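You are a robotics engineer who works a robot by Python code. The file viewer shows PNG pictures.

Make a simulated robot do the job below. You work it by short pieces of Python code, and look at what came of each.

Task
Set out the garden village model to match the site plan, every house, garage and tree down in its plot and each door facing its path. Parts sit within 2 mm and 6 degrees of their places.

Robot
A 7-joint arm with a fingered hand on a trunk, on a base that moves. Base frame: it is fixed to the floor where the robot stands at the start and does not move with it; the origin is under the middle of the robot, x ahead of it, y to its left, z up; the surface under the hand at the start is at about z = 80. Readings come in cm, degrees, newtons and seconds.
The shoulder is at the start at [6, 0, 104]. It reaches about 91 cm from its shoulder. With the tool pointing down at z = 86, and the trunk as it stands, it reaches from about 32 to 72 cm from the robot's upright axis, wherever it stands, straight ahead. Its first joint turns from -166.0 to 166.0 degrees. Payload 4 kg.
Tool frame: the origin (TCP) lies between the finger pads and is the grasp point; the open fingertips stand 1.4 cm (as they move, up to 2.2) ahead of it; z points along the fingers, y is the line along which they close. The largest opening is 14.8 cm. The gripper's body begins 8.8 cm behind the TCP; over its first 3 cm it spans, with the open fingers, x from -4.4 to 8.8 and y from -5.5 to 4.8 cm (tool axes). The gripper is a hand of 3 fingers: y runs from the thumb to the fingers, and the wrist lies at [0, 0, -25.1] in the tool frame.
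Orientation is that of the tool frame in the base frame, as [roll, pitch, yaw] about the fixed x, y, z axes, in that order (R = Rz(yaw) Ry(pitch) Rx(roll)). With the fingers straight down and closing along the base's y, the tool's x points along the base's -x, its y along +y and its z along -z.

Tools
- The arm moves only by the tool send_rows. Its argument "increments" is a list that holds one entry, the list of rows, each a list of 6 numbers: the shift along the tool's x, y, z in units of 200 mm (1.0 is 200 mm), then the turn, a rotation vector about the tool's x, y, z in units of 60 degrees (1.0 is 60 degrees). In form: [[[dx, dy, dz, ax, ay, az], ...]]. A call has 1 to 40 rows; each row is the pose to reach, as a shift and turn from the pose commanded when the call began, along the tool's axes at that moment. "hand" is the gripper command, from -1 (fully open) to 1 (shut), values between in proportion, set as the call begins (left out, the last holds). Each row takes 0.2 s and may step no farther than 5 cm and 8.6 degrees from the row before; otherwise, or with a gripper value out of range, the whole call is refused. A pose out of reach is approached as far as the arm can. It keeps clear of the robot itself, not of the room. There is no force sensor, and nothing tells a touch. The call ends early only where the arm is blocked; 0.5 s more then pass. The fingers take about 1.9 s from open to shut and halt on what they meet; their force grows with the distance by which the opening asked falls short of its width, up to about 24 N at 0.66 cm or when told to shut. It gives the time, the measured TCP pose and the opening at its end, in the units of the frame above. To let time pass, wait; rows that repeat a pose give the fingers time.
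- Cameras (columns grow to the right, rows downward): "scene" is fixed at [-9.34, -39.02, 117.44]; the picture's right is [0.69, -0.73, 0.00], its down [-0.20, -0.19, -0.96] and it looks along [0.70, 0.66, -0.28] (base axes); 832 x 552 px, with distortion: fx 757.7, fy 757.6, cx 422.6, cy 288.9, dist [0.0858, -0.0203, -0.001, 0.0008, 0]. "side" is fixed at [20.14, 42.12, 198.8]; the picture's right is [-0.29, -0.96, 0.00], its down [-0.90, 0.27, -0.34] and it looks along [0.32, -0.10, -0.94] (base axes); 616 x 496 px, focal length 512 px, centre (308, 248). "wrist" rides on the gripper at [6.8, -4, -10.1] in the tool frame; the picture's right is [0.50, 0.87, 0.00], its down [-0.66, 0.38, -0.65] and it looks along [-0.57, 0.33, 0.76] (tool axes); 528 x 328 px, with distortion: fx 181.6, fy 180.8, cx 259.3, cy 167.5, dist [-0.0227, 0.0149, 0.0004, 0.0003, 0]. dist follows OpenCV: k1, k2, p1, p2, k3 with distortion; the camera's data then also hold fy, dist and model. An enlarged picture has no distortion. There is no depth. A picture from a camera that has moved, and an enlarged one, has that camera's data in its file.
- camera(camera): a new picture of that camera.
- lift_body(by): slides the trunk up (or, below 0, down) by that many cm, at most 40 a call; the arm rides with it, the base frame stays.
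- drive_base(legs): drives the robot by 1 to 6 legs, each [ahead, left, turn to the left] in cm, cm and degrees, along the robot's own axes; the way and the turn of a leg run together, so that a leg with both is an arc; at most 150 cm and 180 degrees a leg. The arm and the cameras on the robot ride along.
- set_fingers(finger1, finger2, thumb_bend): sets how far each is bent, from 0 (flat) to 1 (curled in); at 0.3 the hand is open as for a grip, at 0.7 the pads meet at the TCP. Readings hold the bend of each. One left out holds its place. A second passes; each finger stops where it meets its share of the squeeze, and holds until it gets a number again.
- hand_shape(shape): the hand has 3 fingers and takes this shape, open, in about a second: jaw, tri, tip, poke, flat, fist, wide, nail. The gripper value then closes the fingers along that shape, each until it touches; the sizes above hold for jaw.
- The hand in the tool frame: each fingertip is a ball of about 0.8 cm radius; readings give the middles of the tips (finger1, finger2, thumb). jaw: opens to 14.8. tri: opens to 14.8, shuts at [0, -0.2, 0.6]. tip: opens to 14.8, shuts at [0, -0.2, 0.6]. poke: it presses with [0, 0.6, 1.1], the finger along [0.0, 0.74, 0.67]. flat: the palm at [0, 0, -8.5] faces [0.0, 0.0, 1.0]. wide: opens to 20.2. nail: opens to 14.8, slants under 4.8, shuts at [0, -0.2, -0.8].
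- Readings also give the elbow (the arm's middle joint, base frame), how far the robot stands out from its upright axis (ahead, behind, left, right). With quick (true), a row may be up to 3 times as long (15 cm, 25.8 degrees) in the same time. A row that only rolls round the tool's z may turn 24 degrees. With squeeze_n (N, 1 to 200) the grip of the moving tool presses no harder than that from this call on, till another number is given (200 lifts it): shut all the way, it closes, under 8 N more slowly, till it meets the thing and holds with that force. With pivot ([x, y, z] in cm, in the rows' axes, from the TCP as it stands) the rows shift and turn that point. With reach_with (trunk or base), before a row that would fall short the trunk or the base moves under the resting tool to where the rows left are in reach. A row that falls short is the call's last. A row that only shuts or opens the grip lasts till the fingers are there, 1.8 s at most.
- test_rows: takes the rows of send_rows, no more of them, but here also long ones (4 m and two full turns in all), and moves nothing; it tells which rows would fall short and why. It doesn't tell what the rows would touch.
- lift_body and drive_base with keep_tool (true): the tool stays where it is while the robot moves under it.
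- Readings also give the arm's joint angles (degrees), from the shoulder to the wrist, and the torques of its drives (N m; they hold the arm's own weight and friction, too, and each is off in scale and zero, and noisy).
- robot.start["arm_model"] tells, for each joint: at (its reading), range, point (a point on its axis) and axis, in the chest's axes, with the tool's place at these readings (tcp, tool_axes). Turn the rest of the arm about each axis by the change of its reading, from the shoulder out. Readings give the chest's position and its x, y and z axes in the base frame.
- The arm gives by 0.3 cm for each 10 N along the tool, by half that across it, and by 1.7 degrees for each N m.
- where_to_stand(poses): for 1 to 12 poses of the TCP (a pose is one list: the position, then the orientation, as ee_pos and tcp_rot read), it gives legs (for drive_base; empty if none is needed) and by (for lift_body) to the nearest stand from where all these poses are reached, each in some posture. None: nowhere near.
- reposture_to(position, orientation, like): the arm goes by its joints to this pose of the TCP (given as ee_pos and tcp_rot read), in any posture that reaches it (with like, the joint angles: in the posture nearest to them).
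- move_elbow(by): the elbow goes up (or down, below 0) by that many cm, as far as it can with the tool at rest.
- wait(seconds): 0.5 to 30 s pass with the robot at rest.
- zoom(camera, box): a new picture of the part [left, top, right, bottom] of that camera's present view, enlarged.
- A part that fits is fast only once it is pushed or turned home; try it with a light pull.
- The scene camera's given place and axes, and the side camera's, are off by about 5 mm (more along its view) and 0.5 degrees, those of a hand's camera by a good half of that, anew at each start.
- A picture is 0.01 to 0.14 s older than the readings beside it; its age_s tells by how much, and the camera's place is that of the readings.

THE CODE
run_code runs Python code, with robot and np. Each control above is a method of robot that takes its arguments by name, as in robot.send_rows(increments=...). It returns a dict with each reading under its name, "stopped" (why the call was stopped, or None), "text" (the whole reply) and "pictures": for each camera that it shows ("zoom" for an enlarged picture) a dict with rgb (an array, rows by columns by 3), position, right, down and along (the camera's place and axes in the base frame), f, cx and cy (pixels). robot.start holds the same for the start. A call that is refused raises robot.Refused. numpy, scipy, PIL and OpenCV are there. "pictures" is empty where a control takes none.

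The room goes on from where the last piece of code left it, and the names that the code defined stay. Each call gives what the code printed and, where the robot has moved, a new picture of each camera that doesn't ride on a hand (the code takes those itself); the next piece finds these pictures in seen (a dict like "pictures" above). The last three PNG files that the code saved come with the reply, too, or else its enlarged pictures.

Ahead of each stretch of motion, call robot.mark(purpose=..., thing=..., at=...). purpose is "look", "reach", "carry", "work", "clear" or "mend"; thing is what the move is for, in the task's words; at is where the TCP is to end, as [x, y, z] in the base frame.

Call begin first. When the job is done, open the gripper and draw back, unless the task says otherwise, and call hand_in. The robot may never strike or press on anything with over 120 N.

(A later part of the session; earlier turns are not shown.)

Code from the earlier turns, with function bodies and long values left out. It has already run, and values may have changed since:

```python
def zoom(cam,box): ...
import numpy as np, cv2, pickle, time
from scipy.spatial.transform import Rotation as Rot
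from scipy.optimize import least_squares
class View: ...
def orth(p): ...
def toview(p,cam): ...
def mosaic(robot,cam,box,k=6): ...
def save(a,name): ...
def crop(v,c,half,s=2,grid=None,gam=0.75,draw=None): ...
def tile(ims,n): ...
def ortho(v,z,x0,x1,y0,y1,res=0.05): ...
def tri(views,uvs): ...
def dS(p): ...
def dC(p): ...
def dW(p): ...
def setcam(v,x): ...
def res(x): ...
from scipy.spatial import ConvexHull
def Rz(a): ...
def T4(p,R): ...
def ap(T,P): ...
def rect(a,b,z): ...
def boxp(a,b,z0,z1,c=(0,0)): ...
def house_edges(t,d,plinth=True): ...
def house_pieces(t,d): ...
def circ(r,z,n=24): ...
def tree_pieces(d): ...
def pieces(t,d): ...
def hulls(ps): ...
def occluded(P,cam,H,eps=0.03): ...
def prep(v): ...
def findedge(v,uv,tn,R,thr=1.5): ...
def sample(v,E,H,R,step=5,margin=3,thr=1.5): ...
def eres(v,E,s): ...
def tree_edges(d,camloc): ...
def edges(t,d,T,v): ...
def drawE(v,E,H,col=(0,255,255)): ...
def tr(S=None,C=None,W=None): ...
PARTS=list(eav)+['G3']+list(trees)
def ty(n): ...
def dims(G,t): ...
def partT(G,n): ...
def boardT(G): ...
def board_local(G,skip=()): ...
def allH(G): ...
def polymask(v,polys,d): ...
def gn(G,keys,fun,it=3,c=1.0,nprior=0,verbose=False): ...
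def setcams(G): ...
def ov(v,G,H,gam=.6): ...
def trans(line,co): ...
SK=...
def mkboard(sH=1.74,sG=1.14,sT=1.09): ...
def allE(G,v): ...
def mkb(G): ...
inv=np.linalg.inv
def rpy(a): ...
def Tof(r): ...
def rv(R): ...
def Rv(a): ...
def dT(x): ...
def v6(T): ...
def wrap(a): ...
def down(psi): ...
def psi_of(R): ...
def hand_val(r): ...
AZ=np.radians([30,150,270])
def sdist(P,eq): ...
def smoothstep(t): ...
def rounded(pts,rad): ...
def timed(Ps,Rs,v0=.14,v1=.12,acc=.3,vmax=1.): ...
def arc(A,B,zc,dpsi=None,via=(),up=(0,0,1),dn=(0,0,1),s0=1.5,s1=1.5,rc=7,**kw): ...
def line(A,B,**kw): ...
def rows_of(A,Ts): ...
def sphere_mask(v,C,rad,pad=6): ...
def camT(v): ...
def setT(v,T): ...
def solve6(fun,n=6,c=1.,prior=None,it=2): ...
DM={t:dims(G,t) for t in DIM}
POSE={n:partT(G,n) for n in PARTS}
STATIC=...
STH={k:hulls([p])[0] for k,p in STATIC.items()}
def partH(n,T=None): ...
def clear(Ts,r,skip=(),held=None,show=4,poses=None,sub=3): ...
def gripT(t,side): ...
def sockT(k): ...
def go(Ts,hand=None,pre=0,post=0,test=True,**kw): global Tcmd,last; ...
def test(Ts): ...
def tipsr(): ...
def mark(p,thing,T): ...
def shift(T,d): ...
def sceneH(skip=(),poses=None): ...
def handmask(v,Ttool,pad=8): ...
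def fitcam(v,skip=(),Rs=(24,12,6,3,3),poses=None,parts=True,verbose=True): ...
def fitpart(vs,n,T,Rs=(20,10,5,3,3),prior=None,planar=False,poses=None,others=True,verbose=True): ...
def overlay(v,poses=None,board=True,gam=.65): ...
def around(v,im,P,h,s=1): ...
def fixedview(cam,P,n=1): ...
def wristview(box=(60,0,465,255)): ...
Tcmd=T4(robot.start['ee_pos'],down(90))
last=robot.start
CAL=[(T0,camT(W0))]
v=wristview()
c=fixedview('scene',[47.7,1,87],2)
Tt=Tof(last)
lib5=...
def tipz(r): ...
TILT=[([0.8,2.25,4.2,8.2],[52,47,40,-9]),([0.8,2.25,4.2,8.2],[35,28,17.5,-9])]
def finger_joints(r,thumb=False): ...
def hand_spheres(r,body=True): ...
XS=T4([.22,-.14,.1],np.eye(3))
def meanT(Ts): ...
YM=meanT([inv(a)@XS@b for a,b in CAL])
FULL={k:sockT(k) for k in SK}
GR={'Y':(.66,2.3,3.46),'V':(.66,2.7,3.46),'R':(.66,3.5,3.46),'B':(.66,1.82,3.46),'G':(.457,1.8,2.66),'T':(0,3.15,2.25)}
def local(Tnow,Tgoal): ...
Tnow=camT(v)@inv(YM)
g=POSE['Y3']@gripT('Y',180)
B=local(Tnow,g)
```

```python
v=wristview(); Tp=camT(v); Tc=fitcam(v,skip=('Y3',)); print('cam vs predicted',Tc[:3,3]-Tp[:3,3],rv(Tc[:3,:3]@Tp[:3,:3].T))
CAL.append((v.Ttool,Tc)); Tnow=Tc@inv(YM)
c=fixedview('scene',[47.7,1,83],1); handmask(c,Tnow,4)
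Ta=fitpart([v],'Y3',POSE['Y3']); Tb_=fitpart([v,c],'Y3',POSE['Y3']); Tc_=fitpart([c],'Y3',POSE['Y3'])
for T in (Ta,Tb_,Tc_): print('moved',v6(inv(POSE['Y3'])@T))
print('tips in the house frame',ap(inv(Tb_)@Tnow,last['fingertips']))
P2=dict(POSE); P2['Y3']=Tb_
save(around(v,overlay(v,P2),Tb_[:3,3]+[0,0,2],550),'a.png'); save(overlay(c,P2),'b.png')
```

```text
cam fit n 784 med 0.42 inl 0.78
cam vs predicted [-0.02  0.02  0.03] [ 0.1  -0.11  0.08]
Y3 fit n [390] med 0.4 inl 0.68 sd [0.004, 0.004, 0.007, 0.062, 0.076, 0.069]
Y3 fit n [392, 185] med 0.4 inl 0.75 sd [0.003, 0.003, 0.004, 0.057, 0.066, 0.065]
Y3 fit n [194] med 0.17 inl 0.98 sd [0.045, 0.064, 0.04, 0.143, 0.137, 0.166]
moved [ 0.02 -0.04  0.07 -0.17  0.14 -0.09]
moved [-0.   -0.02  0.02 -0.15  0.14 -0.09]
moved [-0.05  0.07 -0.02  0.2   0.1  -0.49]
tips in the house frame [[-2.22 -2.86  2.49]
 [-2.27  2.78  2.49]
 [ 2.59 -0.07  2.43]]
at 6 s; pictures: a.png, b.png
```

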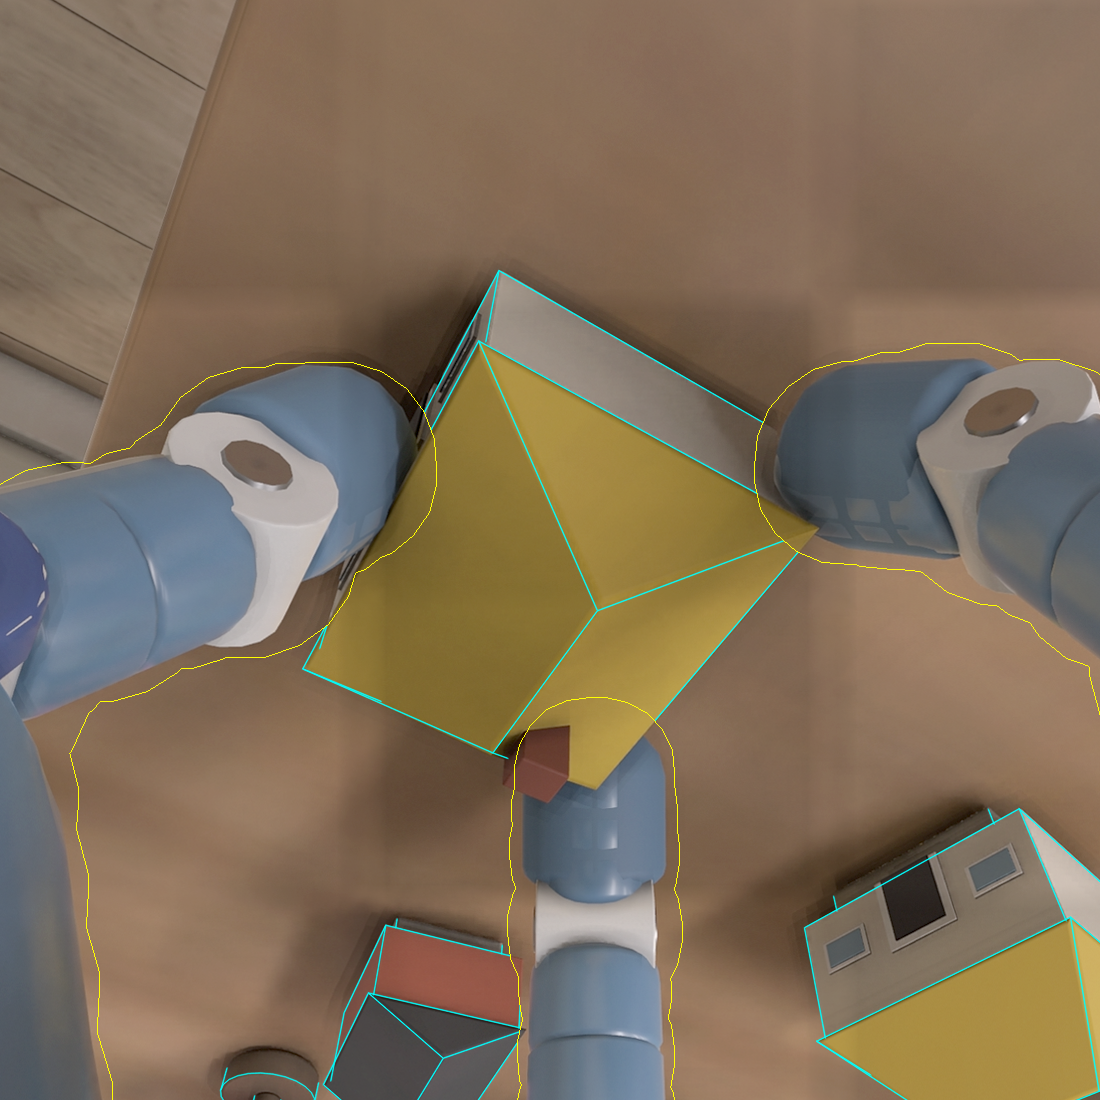

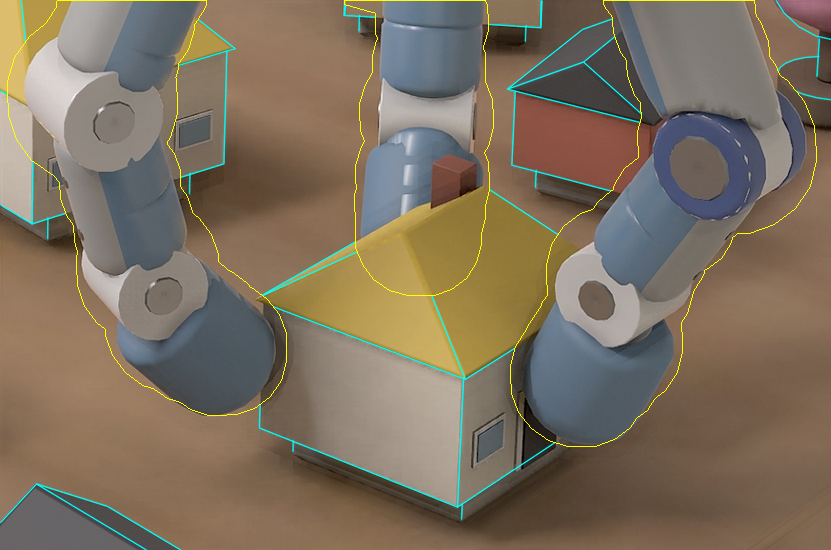

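```python
HELD=('Y3',inv(Tnow)@Tb_); print(v6(HELD[1]))
goal=sockT('Yb')@inv(HELD[1]); hov=XS@shift(goal,[0,0,1.1])
Ts=arc(Tcmd,hov,(93,92),dpsi=-180,s0=3,s1=2)
print(len(Ts),v6(hov),clear([inv(XS)@T for T in Ts],3.25,held=HELD,skip=('table',)),test(Ts))
```

```text
[  -0.01   -0.67    2.98  127.32 -126.82    0.32]
32 [  48.94   33.54   85.19 -179.64   -2.26    0.1 ] [('board', (1.72, np.float64(31.0))), ('G3*', (2.25, np.float64(0.0))), ('G3', (2.37, np.float64(0.0))), ('Y2*', (2.72, np.float64(0.0)))] would fall short: row 28, 29, 30, 31, 32 (row 28: joint 7 at its end (1 is at the shoulder); short by 0.1 cm and 19.0 degrees; another posture of the arm reaches the last pose; with reach_with the robot looks for a place from which the rows are in reach)
fingertips at the last pose, as now bent (base frame): [[51.8, 32.0, 84.7], [46.2, 31.8, 84.7], [48.9, 36.7, 84.6]]
at 6 s; pictures: scene, side
```

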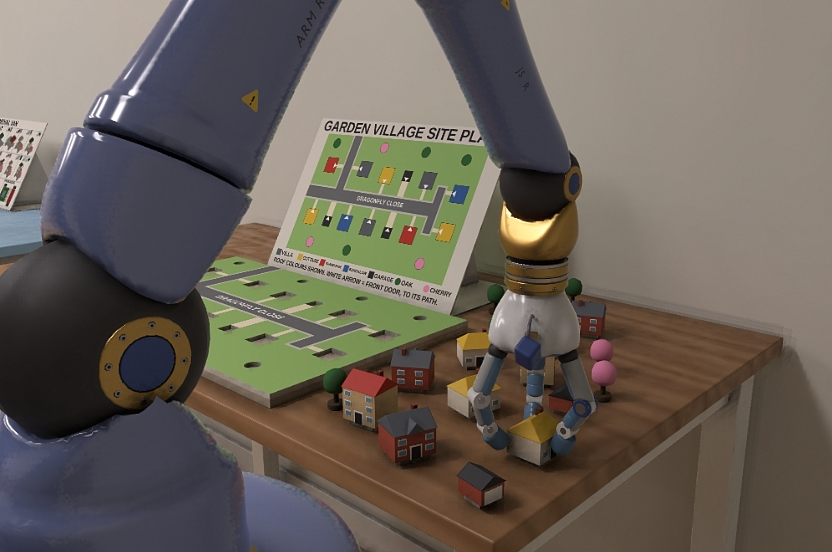

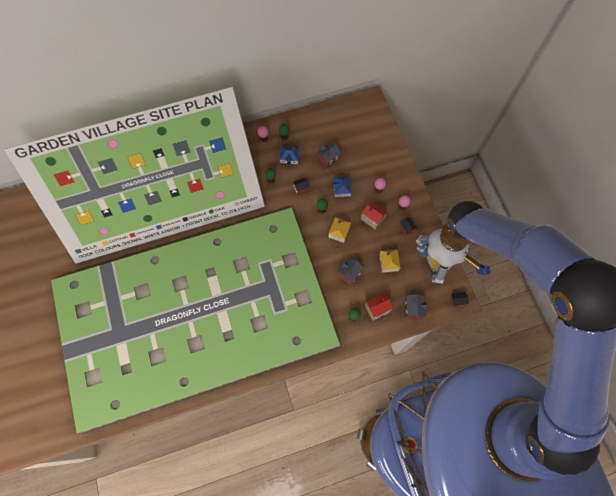

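```python
def rows_of(A,Ts):
    Ai=inv(A); out=[]; prev=np.zeros(3)
    for T in Ts:
        x=v6(Ai@T); w=x[3:]; n=np.linalg.norm(w)
        if n>1e-6:
            alt=w-w/n*360
            if np.linalg.norm(alt-prev)<np.linalg.norm(w-prev): w=alt
        prev=w; out.append([float(a) for a in np.r_[x[:3]/20,w/60]])
    return out
txt=test(Ts); print(txt)
if txt.startswith('every row'):
    mark('carry','cottage',XS@goal); go(Ts)
```

```text
every row is in reach
fingertips at the last pose, as now bent (base frame): [[51.8, 32.0, 84.7], [46.2, 31.8, 84.7], [48.9, 36.7, 84.6]]
rows 32 t 12.4 stopped None pos [48.8, 33.48, 85.18] err [-0.14 -0.06 -0.01] [ 0.06 -0.26  0.26] tips r [3.1, 3.22, 3.27] q [-53.3, 45.8, -24.4, 81.9, 21.1, 56.5, 112.2]
at 12 s; pictures: scene, side
```

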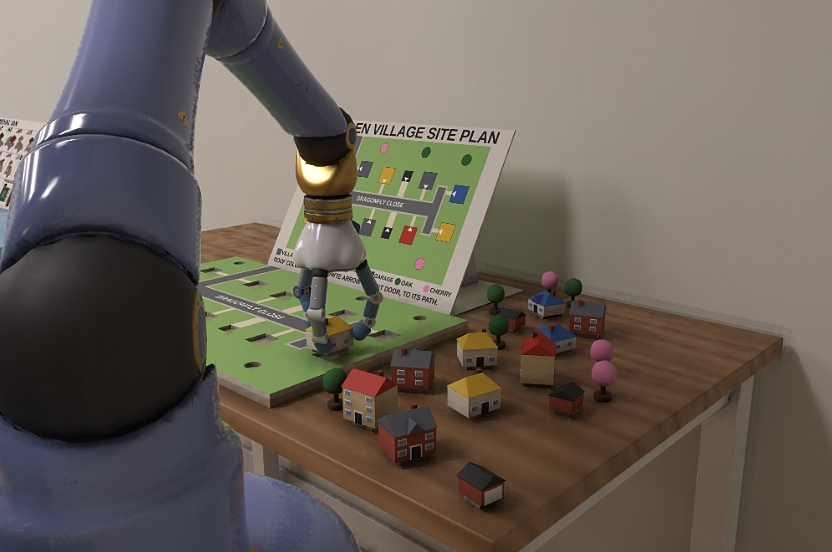

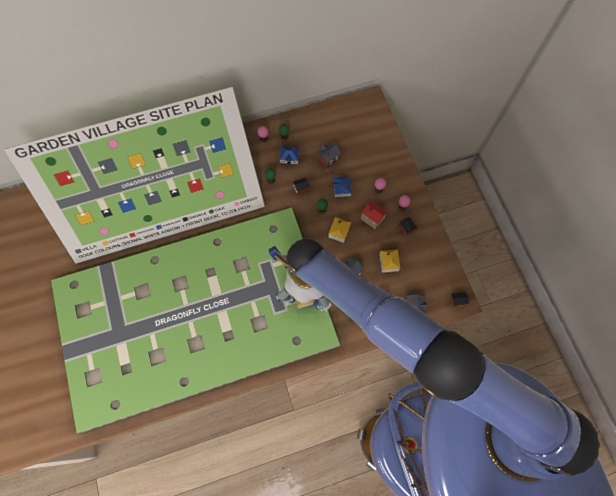

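```python
v=wristview(); Tp=camT(v); POSE['Y3']=inv(XS)@v.Ttool@HELD[1]
Tc=fitcam(v,skip=('Y3',),Rs=(40,24,12,6,3,3)); print('cam vs predicted',Tc[:3,3]-Tp[:3,3],rv(Tc[:3,:3]@Tp[:3,:3].T))
CAL.append((v.Ttool,Tc)); Tnow=Tc@inv(YM); handmask(v,Tnow); POSE['Y3']=Tnow@HELD[1]
c=fixedview('scene',POSE['Y3'][:3,3]+[0,0,2],1); handmask(c,Tnow,4)
Ta=fitpart([v],'Y3',POSE['Y3']); Tb_=fitpart([v,c],'Y3',Ta); Tc_=fitpart([c],'Y3',Ta)
for T in (POSE['Y3'],Ta,Tb_,Tc_): print('in the socket frame',v6(inv(sockT('Yb'))@T))
print('tips in the house frame',ap(inv(Tb_)@Tnow,last['fingertips']))
POSE['Y3']=Tb_
save(overlay(v)[:1500,200:2200],'a.png'); save(overlay(c),'b.png')
```

```text
cam fit n 1174 med 0.52 inl 0.74
cam vs predicted [0.15 0.01 0.06] [-0.    0.03  0.01]
Y3 fit n [383] med 0.5 inl 0.63 sd [0.003, 0.004, 0.008, 0.062, 0.087, 0.062]
Y3 fit n [384, 133] med 0.49 inl 0.7 sd [0.003, 0.002, 0.003, 0.058, 0.078, 0.06]
Y3 fit n [134] med 0.38 inl 0.92 sd [0.103, 0.087, 0.045, 0.312, 0.224, 0.492]
in the socket frame [-0.05 -0.01  1.15 -0.23 -0.05  0.27]
in the socket frame [-0.05  0.    1.19 -0.04  0.4   0.05]
in the socket frame [-0.05  0.01  1.17 -0.07  0.28  0.05]
in the socket frame [-0.19  0.13  1.21  0.86  1.07  0.81]
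tips in the house frame [[-2.23 -2.74  2.44]
 [-2.3   2.76  2.46]
 [ 2.57 -0.07  2.43]]
at 12 s; pictures: a.png, b.png
```

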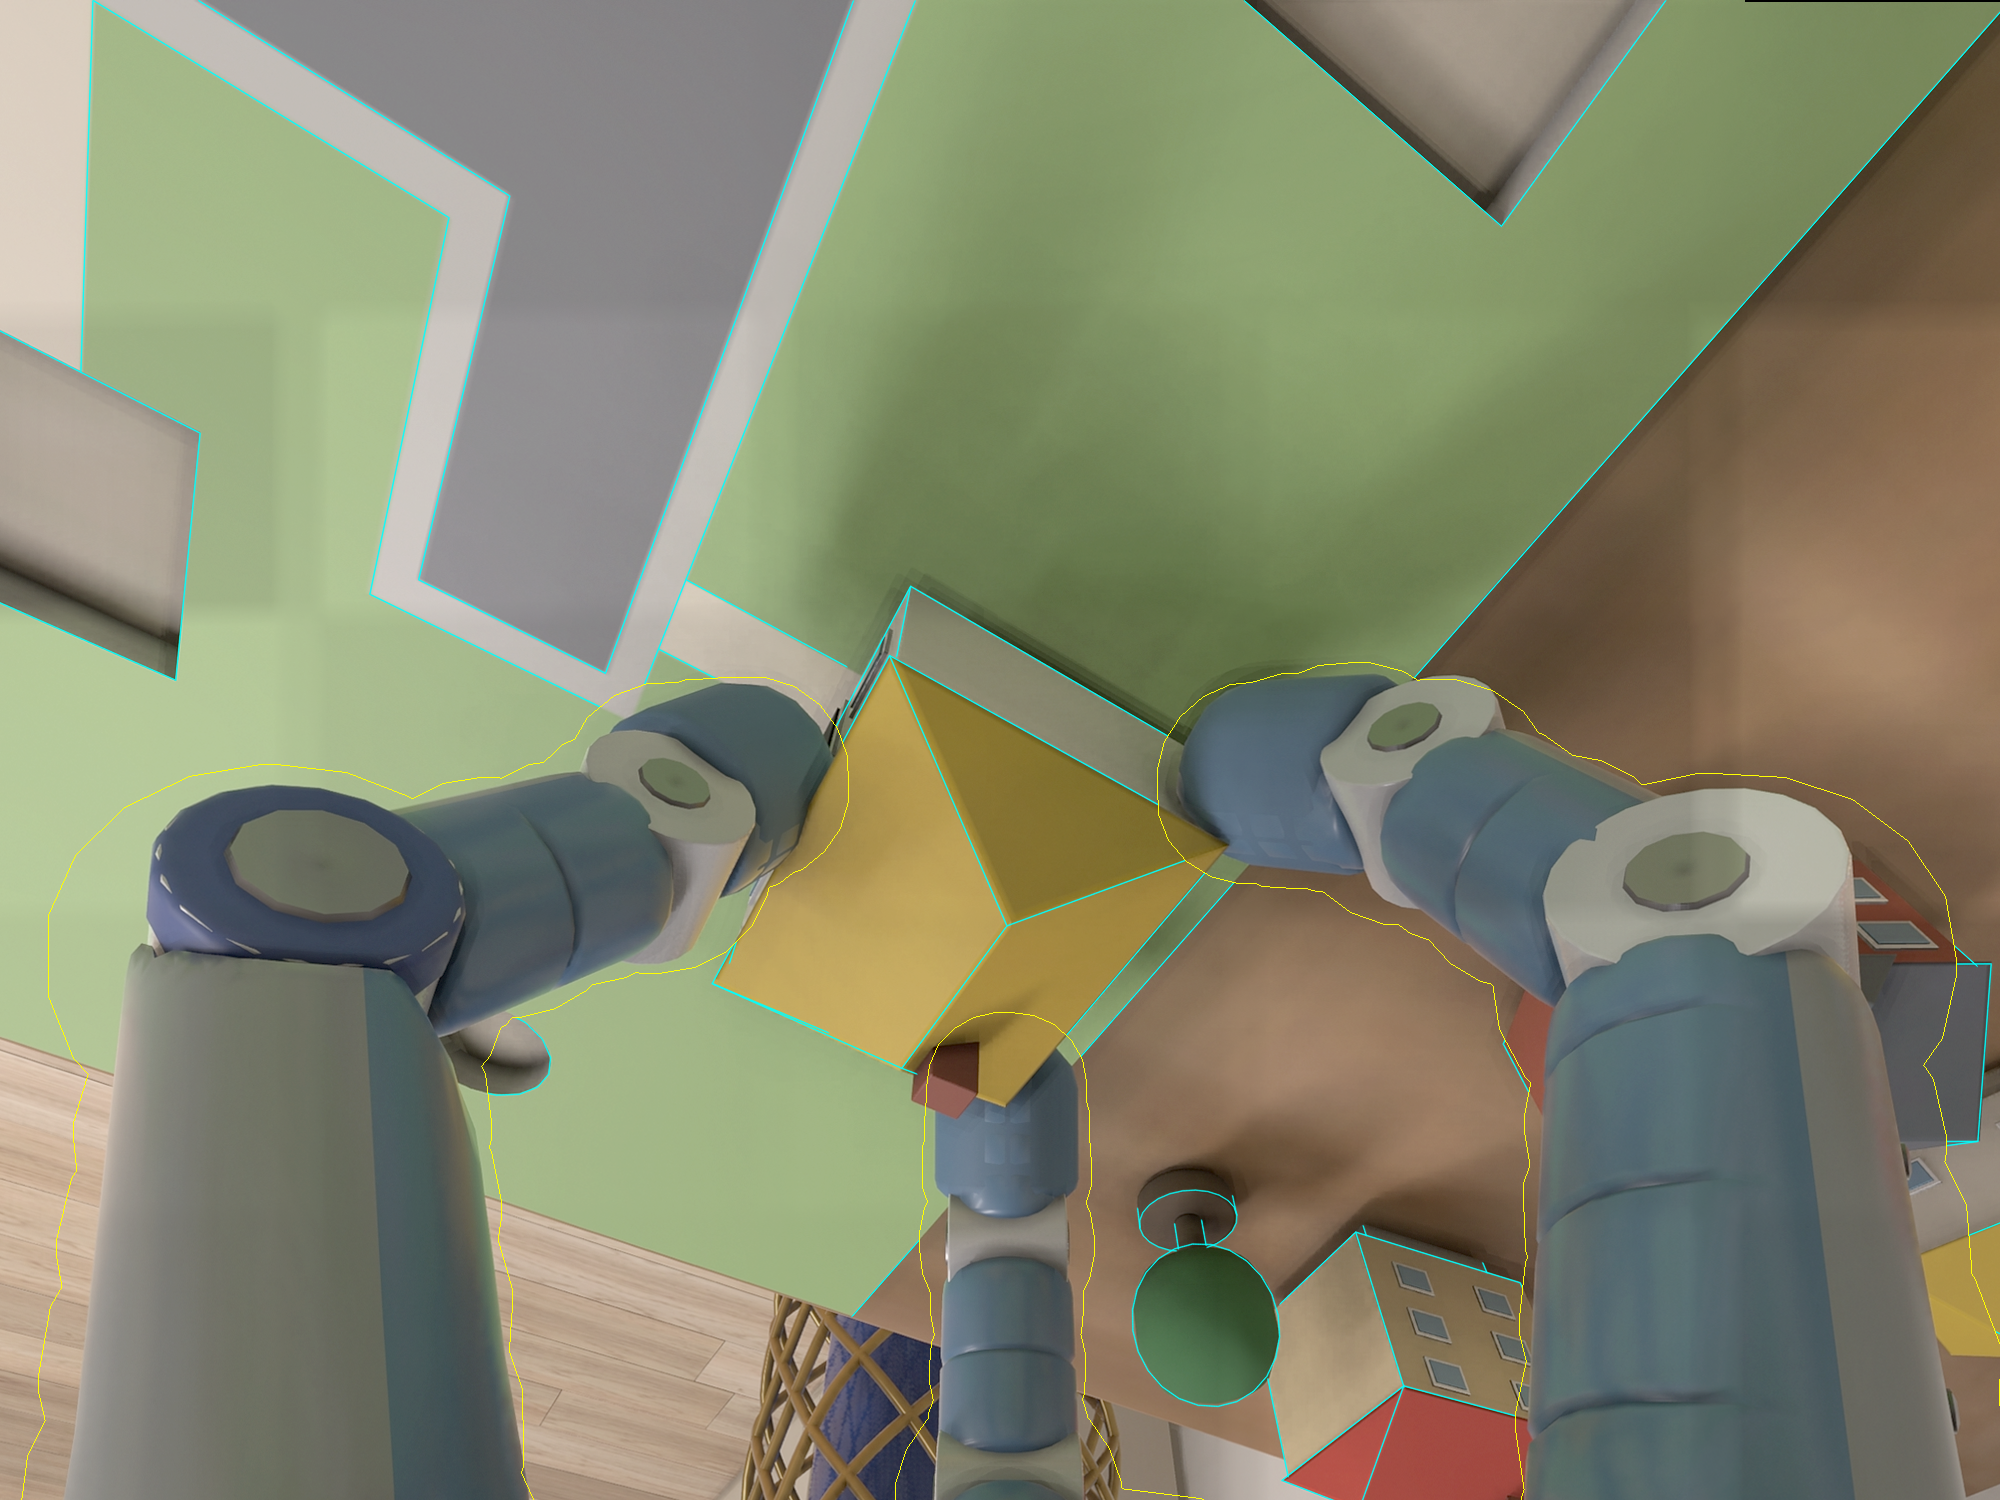

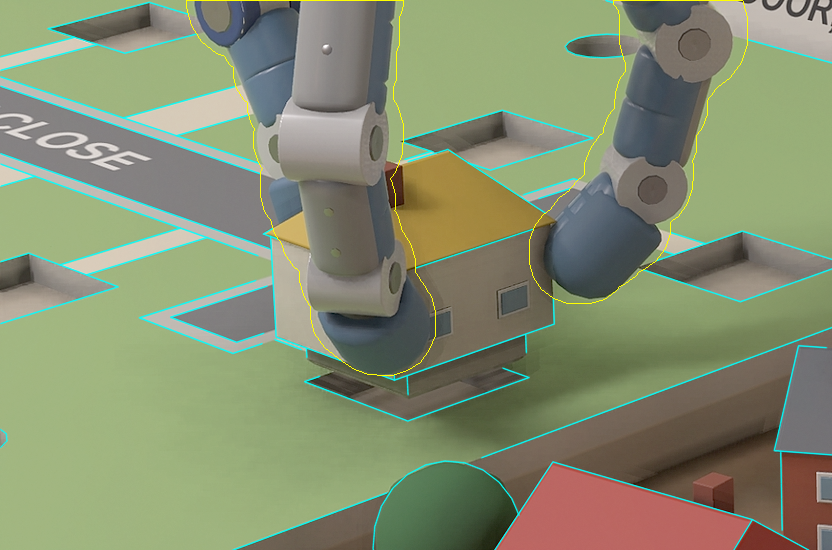

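```python
def insert(n,k,Tpart,Tnow,over=0.04,yaw=True):
    S=sockT(k)
    if ty(n)=='T':  # a tree may stand at any turn
        z=Tpart[:3,2]; a=np.cross(z,[0,0,1.]); S=T4(S[:3,3],Rv(np.degrees(a))@Tpart[:3,:3])
    B=local(Tnow,shift(S,[0,0,-over])@inv(Tpart)@Tnow); h=Tcmd[2,3]-B[2,3]
    hs=[h-.15]; 
    while hs[-1]>0.36: hs.append(hs[-1]-(.2 if hs[-1]>.55 else .3))
    print('correction',B[:3,3]-Tcmd[:3,3],rv(B[:3,:3]@Tcmd[:3,:3].T))
    return go([shift(B,[0,0,a]) for a in hs]+[B])
insert('Y3','Yb',Tb_,Tnow)
HELD=('Y3',inv(Tnow)@Tb_)
v=wristview(); Tc=fitcam(v,skip=('Y3',)); CAL.append((v.Ttool,Tc)); Tnow=Tc@inv(YM); POSE['Y3']=Tnow@HELD[1]
c=fixedview('scene',POSE['Y3'][:3,3]+[0,0,2],1); handmask(c,Tnow,4)
Ta=fitpart([v],'Y3',POSE['Y3']); Tb_=fitpart([v,c],'Y3',Ta)
for T in (POSE['Y3'],Ta,Tb_): print('in the socket frame',v6(inv(sockT('Yb'))@T))
POSE['Y3']=Tb_; save(crop(c,(416,275),(416,275),1.5,gam=.6),'b.png'); print(last['joint torques'])
```

```text
correction [ 0.01  0.03 -1.21] [ 0.28  0.07 -0.05]
rows 6 t 13.9 stopped None pos [48.98, 33.59, 84.12] err [0.02 0.02 0.14] [ 0.17  0.08 -0.19] tips r [3.08, 3.22, 3.27] q [-52.8, 46.9, -23.8, 81.9, 21.9, 55.4, 112.0]
cam fit n 1143 med 0.49 inl 0.76
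Y3 fit n [381] med 0.45 inl 0.65 sd [0.004, 0.004, 0.007, 0.063, 0.089, 0.063]
Y3 fit n [386, 125] med 0.4 inl 0.77 sd [0.003, 0.002, 0.003, 0.059, 0.08, 0.057]
in the socket frame [ 0.04 -0.05  0.03  0.26 -0.15 -0.41]
in the socket frame [ 0.07 -0.05  0.07 -0.06 -0.52 -0.91]
in the socket frame [ 0.06 -0.05  0.05 -0.07 -0.47 -0.8 ]
[0.35, -17.12, -2.04, -4.88, -0.04, -0.23, 0.04]
at 14 s; pictures: scene, side, b.png
```

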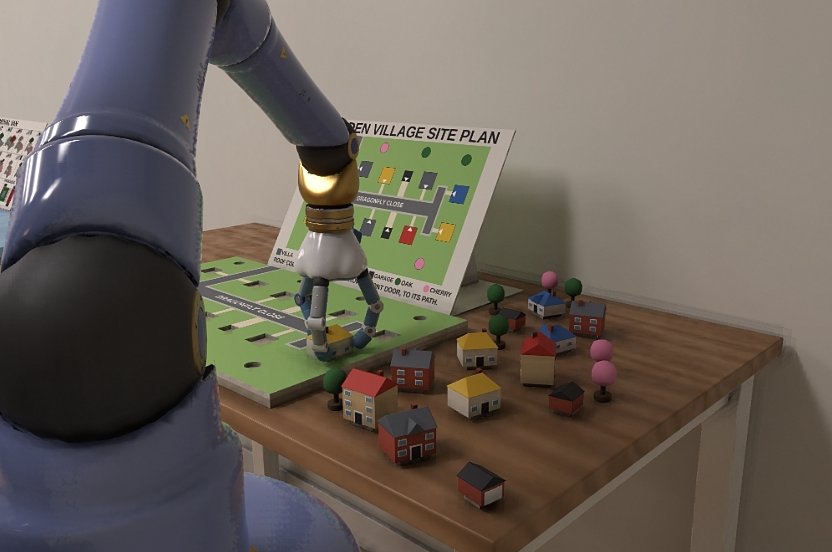

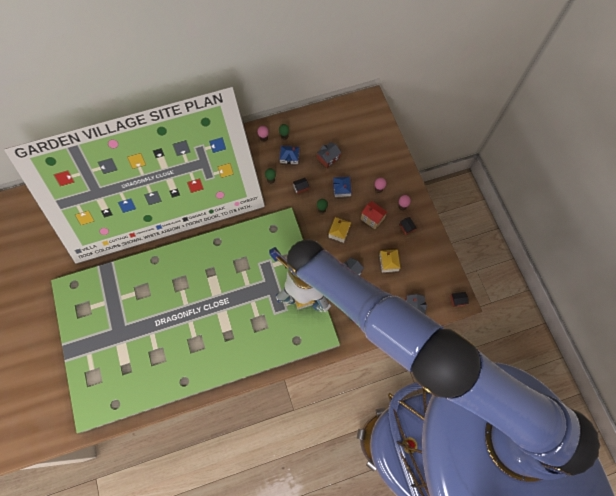

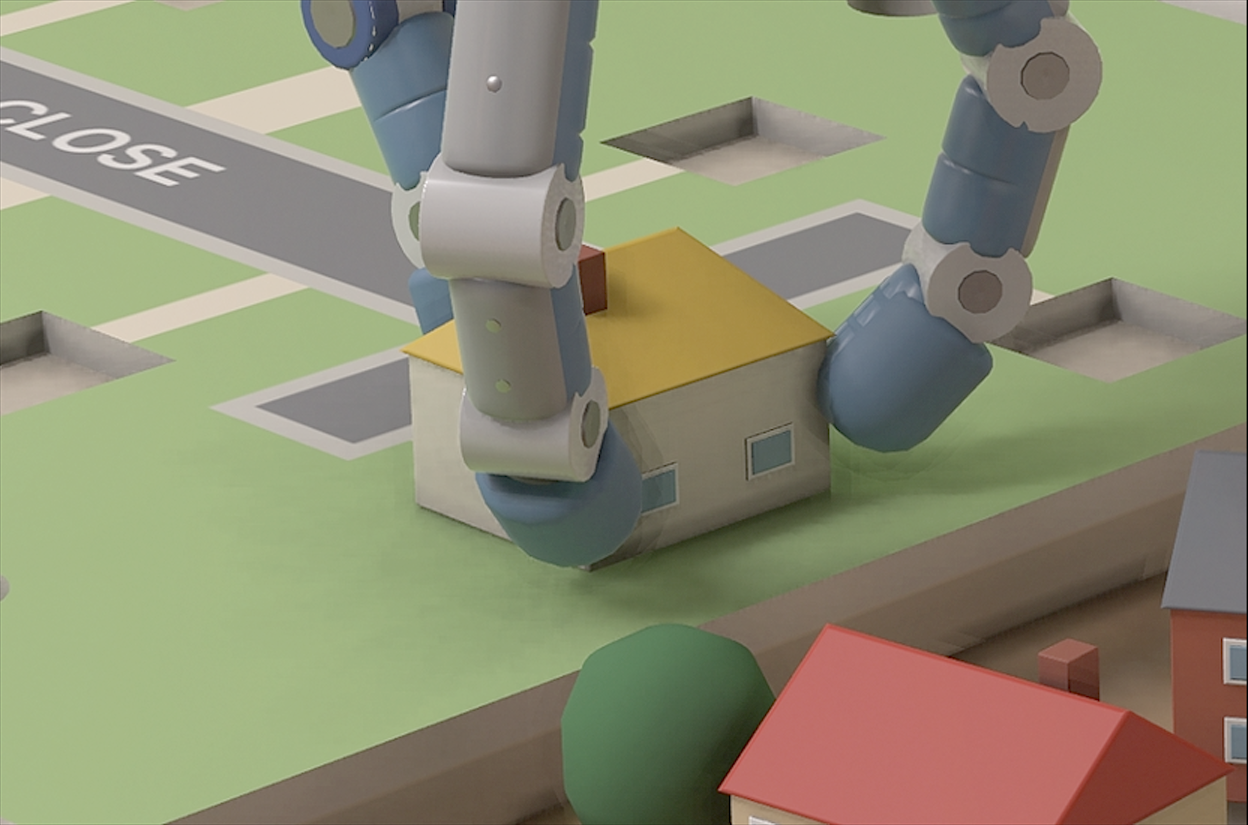

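```python
def calib(verbose=True):
    global XS,YM
    X0,Y0=XS.copy(),YM.copy(); c=T4([55,35,85],np.eye(3))
    def f(x):
        X=c@dT(x[:6])@inv(c)@X0; Y=Y0@dT(x[6:]); r=[]
        for Tt,Tc in CAL:
            E=X@Tc@inv(Y); r+=list((E[:3,3]-Tt[:3,3])/.06)+list(rv(E[:3,:3]@Tt[:3,:3].T)/.1)
        return np.r_[r,x[:3]/.15,x[3:6]/.2,x[6:9]/.1,x[9:]/.2]
    s=least_squares(f,np.zeros(12)); XS=c@dT(s.x[:6])@inv(c)@X0; YM=Y0@dT(s.x[6:])
    if verbose: print('change',s.x,'rms',np.sqrt((s.fun[:-12].reshape(-1,6)**2).mean(0))*([.06]*3+[.1]*3))
calib(); print(v6(YM),ap(XS,[55,35,85])-[55,35,85],rv(XS[:3,:3]))
DONE={'Y3':'Yb'}; NAME={'Y':'cottage','V':'villa','R':'townhouse','B':'bungalow','G':'garage','o':'oak','c':'cherry'}
TOP={'Y':5.1,'V':5.5,'R':6.5,'B':4.4,'G':3.2,'T':4.85}
def release(n,dr=.5,extra=0.,d=(0,0,1)):
    t=ty(n); r=GR[t][2]+dr; h=TOP[t]-GR[t][1]+1.0+.3+extra
    B=shift(Tcmd,np.array(d)/d[2]*h); Ts=line(Tcmd,B,v0=.1,v1=.3,acc=.3)
    print('release clearances',clear([inv(XS)@T for T in [Tcmd]+Ts],r,skip=('table',)))
    mark('clear',NAME[n[0]],B); return go(Ts,hand=hand_val(r),pre=2)
release('Y3')
g=POSE['G3']@gripT('G',90); Ts=arc(Tcmd,XS@g,(91.5,90),s0=.2,s1=3.0,rc=9)
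print(len(Ts),psi_of(g[:3,:3]),clear([inv(XS)@T for T in Ts],3.25,skip=('table',),show=6),test(Ts))
```

```text
change [-0.04 -0.   -0.02 -0.03  0.01 -0.01  0.03 -0.02 -0.03 -0.02  0.01 -0.02] rms [0.05 0.03 0.03 0.04 0.06 0.04]
[  6.62  -4.   -10.27 -36.61 -21.42  57.4 ] [ 0.18 -0.14  0.08] [-0.03  0.01 -0.01]
release clearances [('Y3', (-0.53, np.float64(0.7))), ('board', (0.51, np.float64(0.0))), ('V2', (3.41, np.float64(0.0))), ('o4', (4.7, np.float64(1.0)))]
rows 6 t 16.4 stopped None pos [49.02, 33.66, 88.05] err [ 0.06  0.09 -0.03] [ 0.17 -0.12 -0.19] tips r [3.91, 3.95, 3.93] q [-53.4, 43.4, -25.0, 80.5, 20.4, 60.1, 113.1]
19 (np.float64(-8.602375361382995), array([-0., -0., -0.])) [('G3', (-0.49, np.float64(18.0))), ('V3', (0.64, np.float64(18.0))), ('Y3', (1.21, np.float64(0.0))), ('R2', (2.52, np.float64(7.3))), ('V2', (3.03, np.float64(6.0))), ('Y2', (3.66, np.float64(18.0)))] every row is in reach
fingertips at the last pose, as now bent (base frame): [[40.8, 2.3, 81.8], [39.7, -4.4, 81.8], [34.5, -0.2, 81.8]]
at 16 s; pictures: scene, side
```

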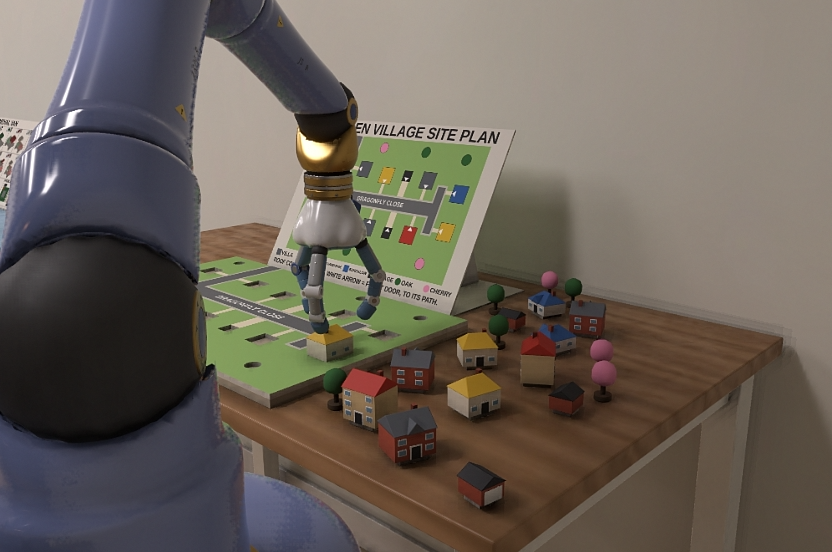

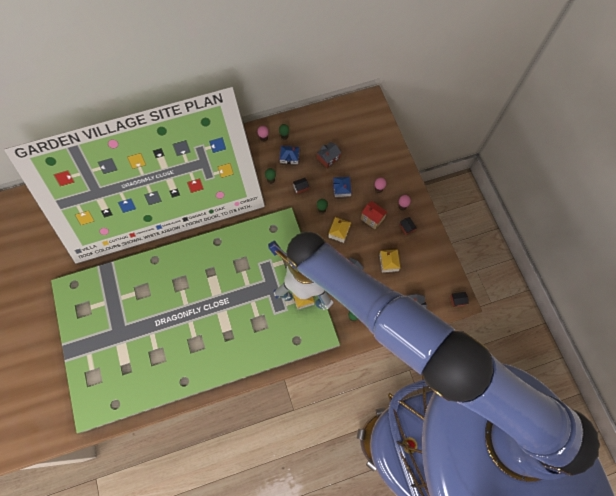

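```python
from scipy.spatial import cKDTree
def surf(ps,res=.06):
    out=[]
    for p in ps:
        for s in ConvexHull(p).simplices:
            a,b,c_=p[s]; n=int(max(np.linalg.norm(b-a),np.linalg.norm(c_-a),np.linalg.norm(c_-b))/res)+2
            i,j=np.meshgrid(np.arange(n+1),np.arange(n+1)); k=i+j<=n; out.append(a+np.outer(i[k]/n,b-a)+np.outer(j[k]/n,c_-a))
    return cKDTree(np.concatenate(out))
KD={t:surf(pieces(t,DM[t])) for t in DM}; LH={t:hulls(pieces(t,DM[t])) for t in DM}; KDS=surf([STATIC['sign']],.25)
def pdist(P,n,T):
    if n in STH:
        d=sdist(P,STH[n])
        if n=='sign': k=(d>0)&(d<8); d[k]=KDS.query(P[k])[0]
        return d
    Q=ap(inv(T),P); d=np.min([sdist(Q,e) for e in LH[ty(n)]],0); k=(d>0)&(d<3.5); d[k]=KD[ty(n)].query(Q[k])[0]; return d
def clear(Ts,r,skip=(),held=None,show=4,poses=None,sub=3):
    poses=poses or POSE; S=hand_spheres(r); out={}; Tl=[]
    for A,B in zip(Ts[:-1],Ts[1:]):
        w=v6(inv(A)@B); Tl+=[A@dT(w*k/sub) for k in range(sub)]
    Tl.append(Ts[-1])
    P=np.concatenate([ap(T,S[:,:3]) for T in Tl]); rad=np.tile(S[:,3],len(Tl)); idx=np.repeat(np.arange(len(Tl)),len(S))
    if held:
        V=np.concatenate(pieces(ty(held[0]),DM[ty(held[0])])); Ph=np.concatenate([ap(T@held[1],V) for T in Tl]); ih=np.repeat(np.arange(len(Tl)),len(V))
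    for n in list(poses)+list(STH):
        if n in skip or (held and n==held[0]): continue
        d=pdist(P,n,poses.get(n))-rad; k=d.argmin(); out[n]=(round(float(d[k]),2),round(float(idx[k]/sub),1))
        if held and n not in ('table','board'):
            d=pdist(Ph,n,poses.get(n)); k=d.argmin(); out[n+'*']=(round(float(d[k]),2),round(float(ih[k]/sub),1))
    return sorted(out.items(),key=lambda a:a[1][0])[:show]
def look(n=None,held=False,box=(60,0,465,255),add=True):
    """wrist picture: gives the tool's pose in the scene and fits part n"""
    global v,Tnow,HELD
    v=wristview(box); Tp=camT(v)
    if held: POSE[n]=inv(XS)@v.Ttool@HELD[1]
    Tc=fitcam(v,skip=(n,),Rs=(30,20,12,6,3,3)); print('cam vs predicted',Tc[:3,3]-Tp[:3,3],rv(Tc[:3,:3]@Tp[:3,:3].T))
    if add: CAL.append((v.Ttool,Tc))
    Tnow=Tc@inv(YM); handmask(v,Tnow)
    if n:
        if held: POSE[n]=Tnow@HELD[1]
        T=fitpart([v],n,POSE[n]); print(n,'shift from expected',v6(inv(POSE[n])@T)); POSE[n]=T
        if held: HELD=(n,inv(Tnow)@T)
def show(n,h=450,name='a.png',s=1): save(around(v,overlay(v),POSE[n][:3,3]+[0,0,2],h,s),name)
def seat(n,k): 
    E=inv(sockT(k))@POSE[n]; x=v6(E)
    if ty(n)=='T': x[3:]=np.degrees(np.cross([0,0,1.],E[:3,2]))
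    print(n,'in socket',k,x); return x
look('Y3'); seat('Y3','Yb')
c=fixedview('scene',POSE['Y3'][:3,3]+[0,0,2],1); handmask(c,Tnow,4); POSE['Y3']=fitpart([v,c],'Y3',POSE['Y3']); seat('Y3','Yb')
save(crop(c,(416,275),(416,275),1.2,gam=.6),'b.png')
print(clear([inv(XS)@T for T in Ts],3.3,skip=('table',),show=6))
```

```text
cam fit n 1241 med 0.45 inl 0.77
cam vs predicted [-0.12 -0.16 -0.  ] [ 0.02  0.12 -0.01]
Y3 fit n [481] med 0.33 inl 0.74 sd [0.003, 0.004, 0.01, 0.071, 0.087, 0.051]
Y3 shift from expected [-0.07 -0.   -0.   -0.13  1.29  0.26]
Y3 in socket Yb [-0.01 -0.05  0.05 -0.2   0.81 -0.54]
Y3 fit n [481, 209] med 0.41 inl 0.8 sd [0.002, 0.002, 0.003, 0.064, 0.076, 0.047]
Y3 in socket Yb [-0.   -0.04  0.04 -0.1   0.7  -0.62]
[('G3', (0.48, 17.3)), ('Y3', (2.08, 0.0)), ('V3', (2.39, 17.3)), ('R2', (2.55, 7.0)), ('V2', (3.05, 6.0)), ('Y2', (3.64, 18.0))]
at 16 s; pictures: b.png
```

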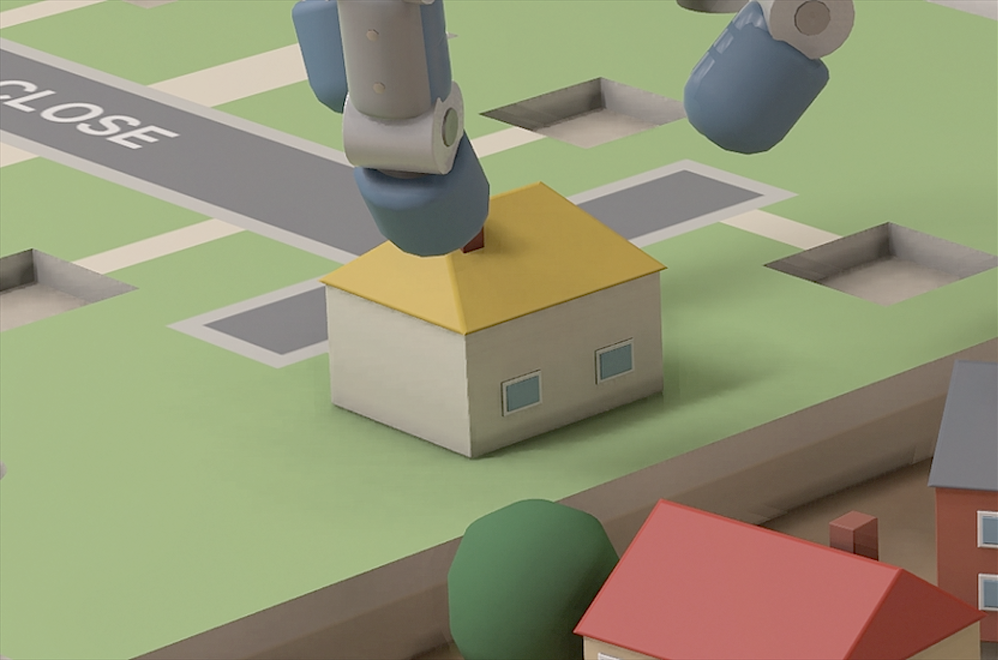

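```python
P2=dict(POSE); P2['Y3']=sockT('Yb')
H=sceneH(poses=P2); dr=drawE(c,edges('Y',DM['Y'],P2['Y3'],c),H)
cc=c.proj(P2['Y3'][:3,3]+[0,0,2.3])
save(tile([crop(c,cc,160,3,gam=.55),crop(c,cc,160,3,gam=.55,draw=dr)],2),'a.png')
dr=drawE(v,edges('Y',DM['Y'],P2['Y3'],v),H); cc=v.proj(P2['Y3'][:3,3]+[0,0,2.3])
save(crop(v,cc,250,2.5,gam=.6,draw=dr),'b.png')
T=fitpart([c],'Y3',sockT('Yb'),Rs=(5,3,3)); print(v6(inv(sockT('Yb'))@T))
```

```text
Y3 fit n [215] med 0.22 inl 0.98 sd [0.085, 0.069, 0.042, 0.145, 0.17, 0.164]
[ 0.11 -0.1   0.01 -0.21 -0.39 -0.71]
at 16 s; pictures: a.png, b.png
```

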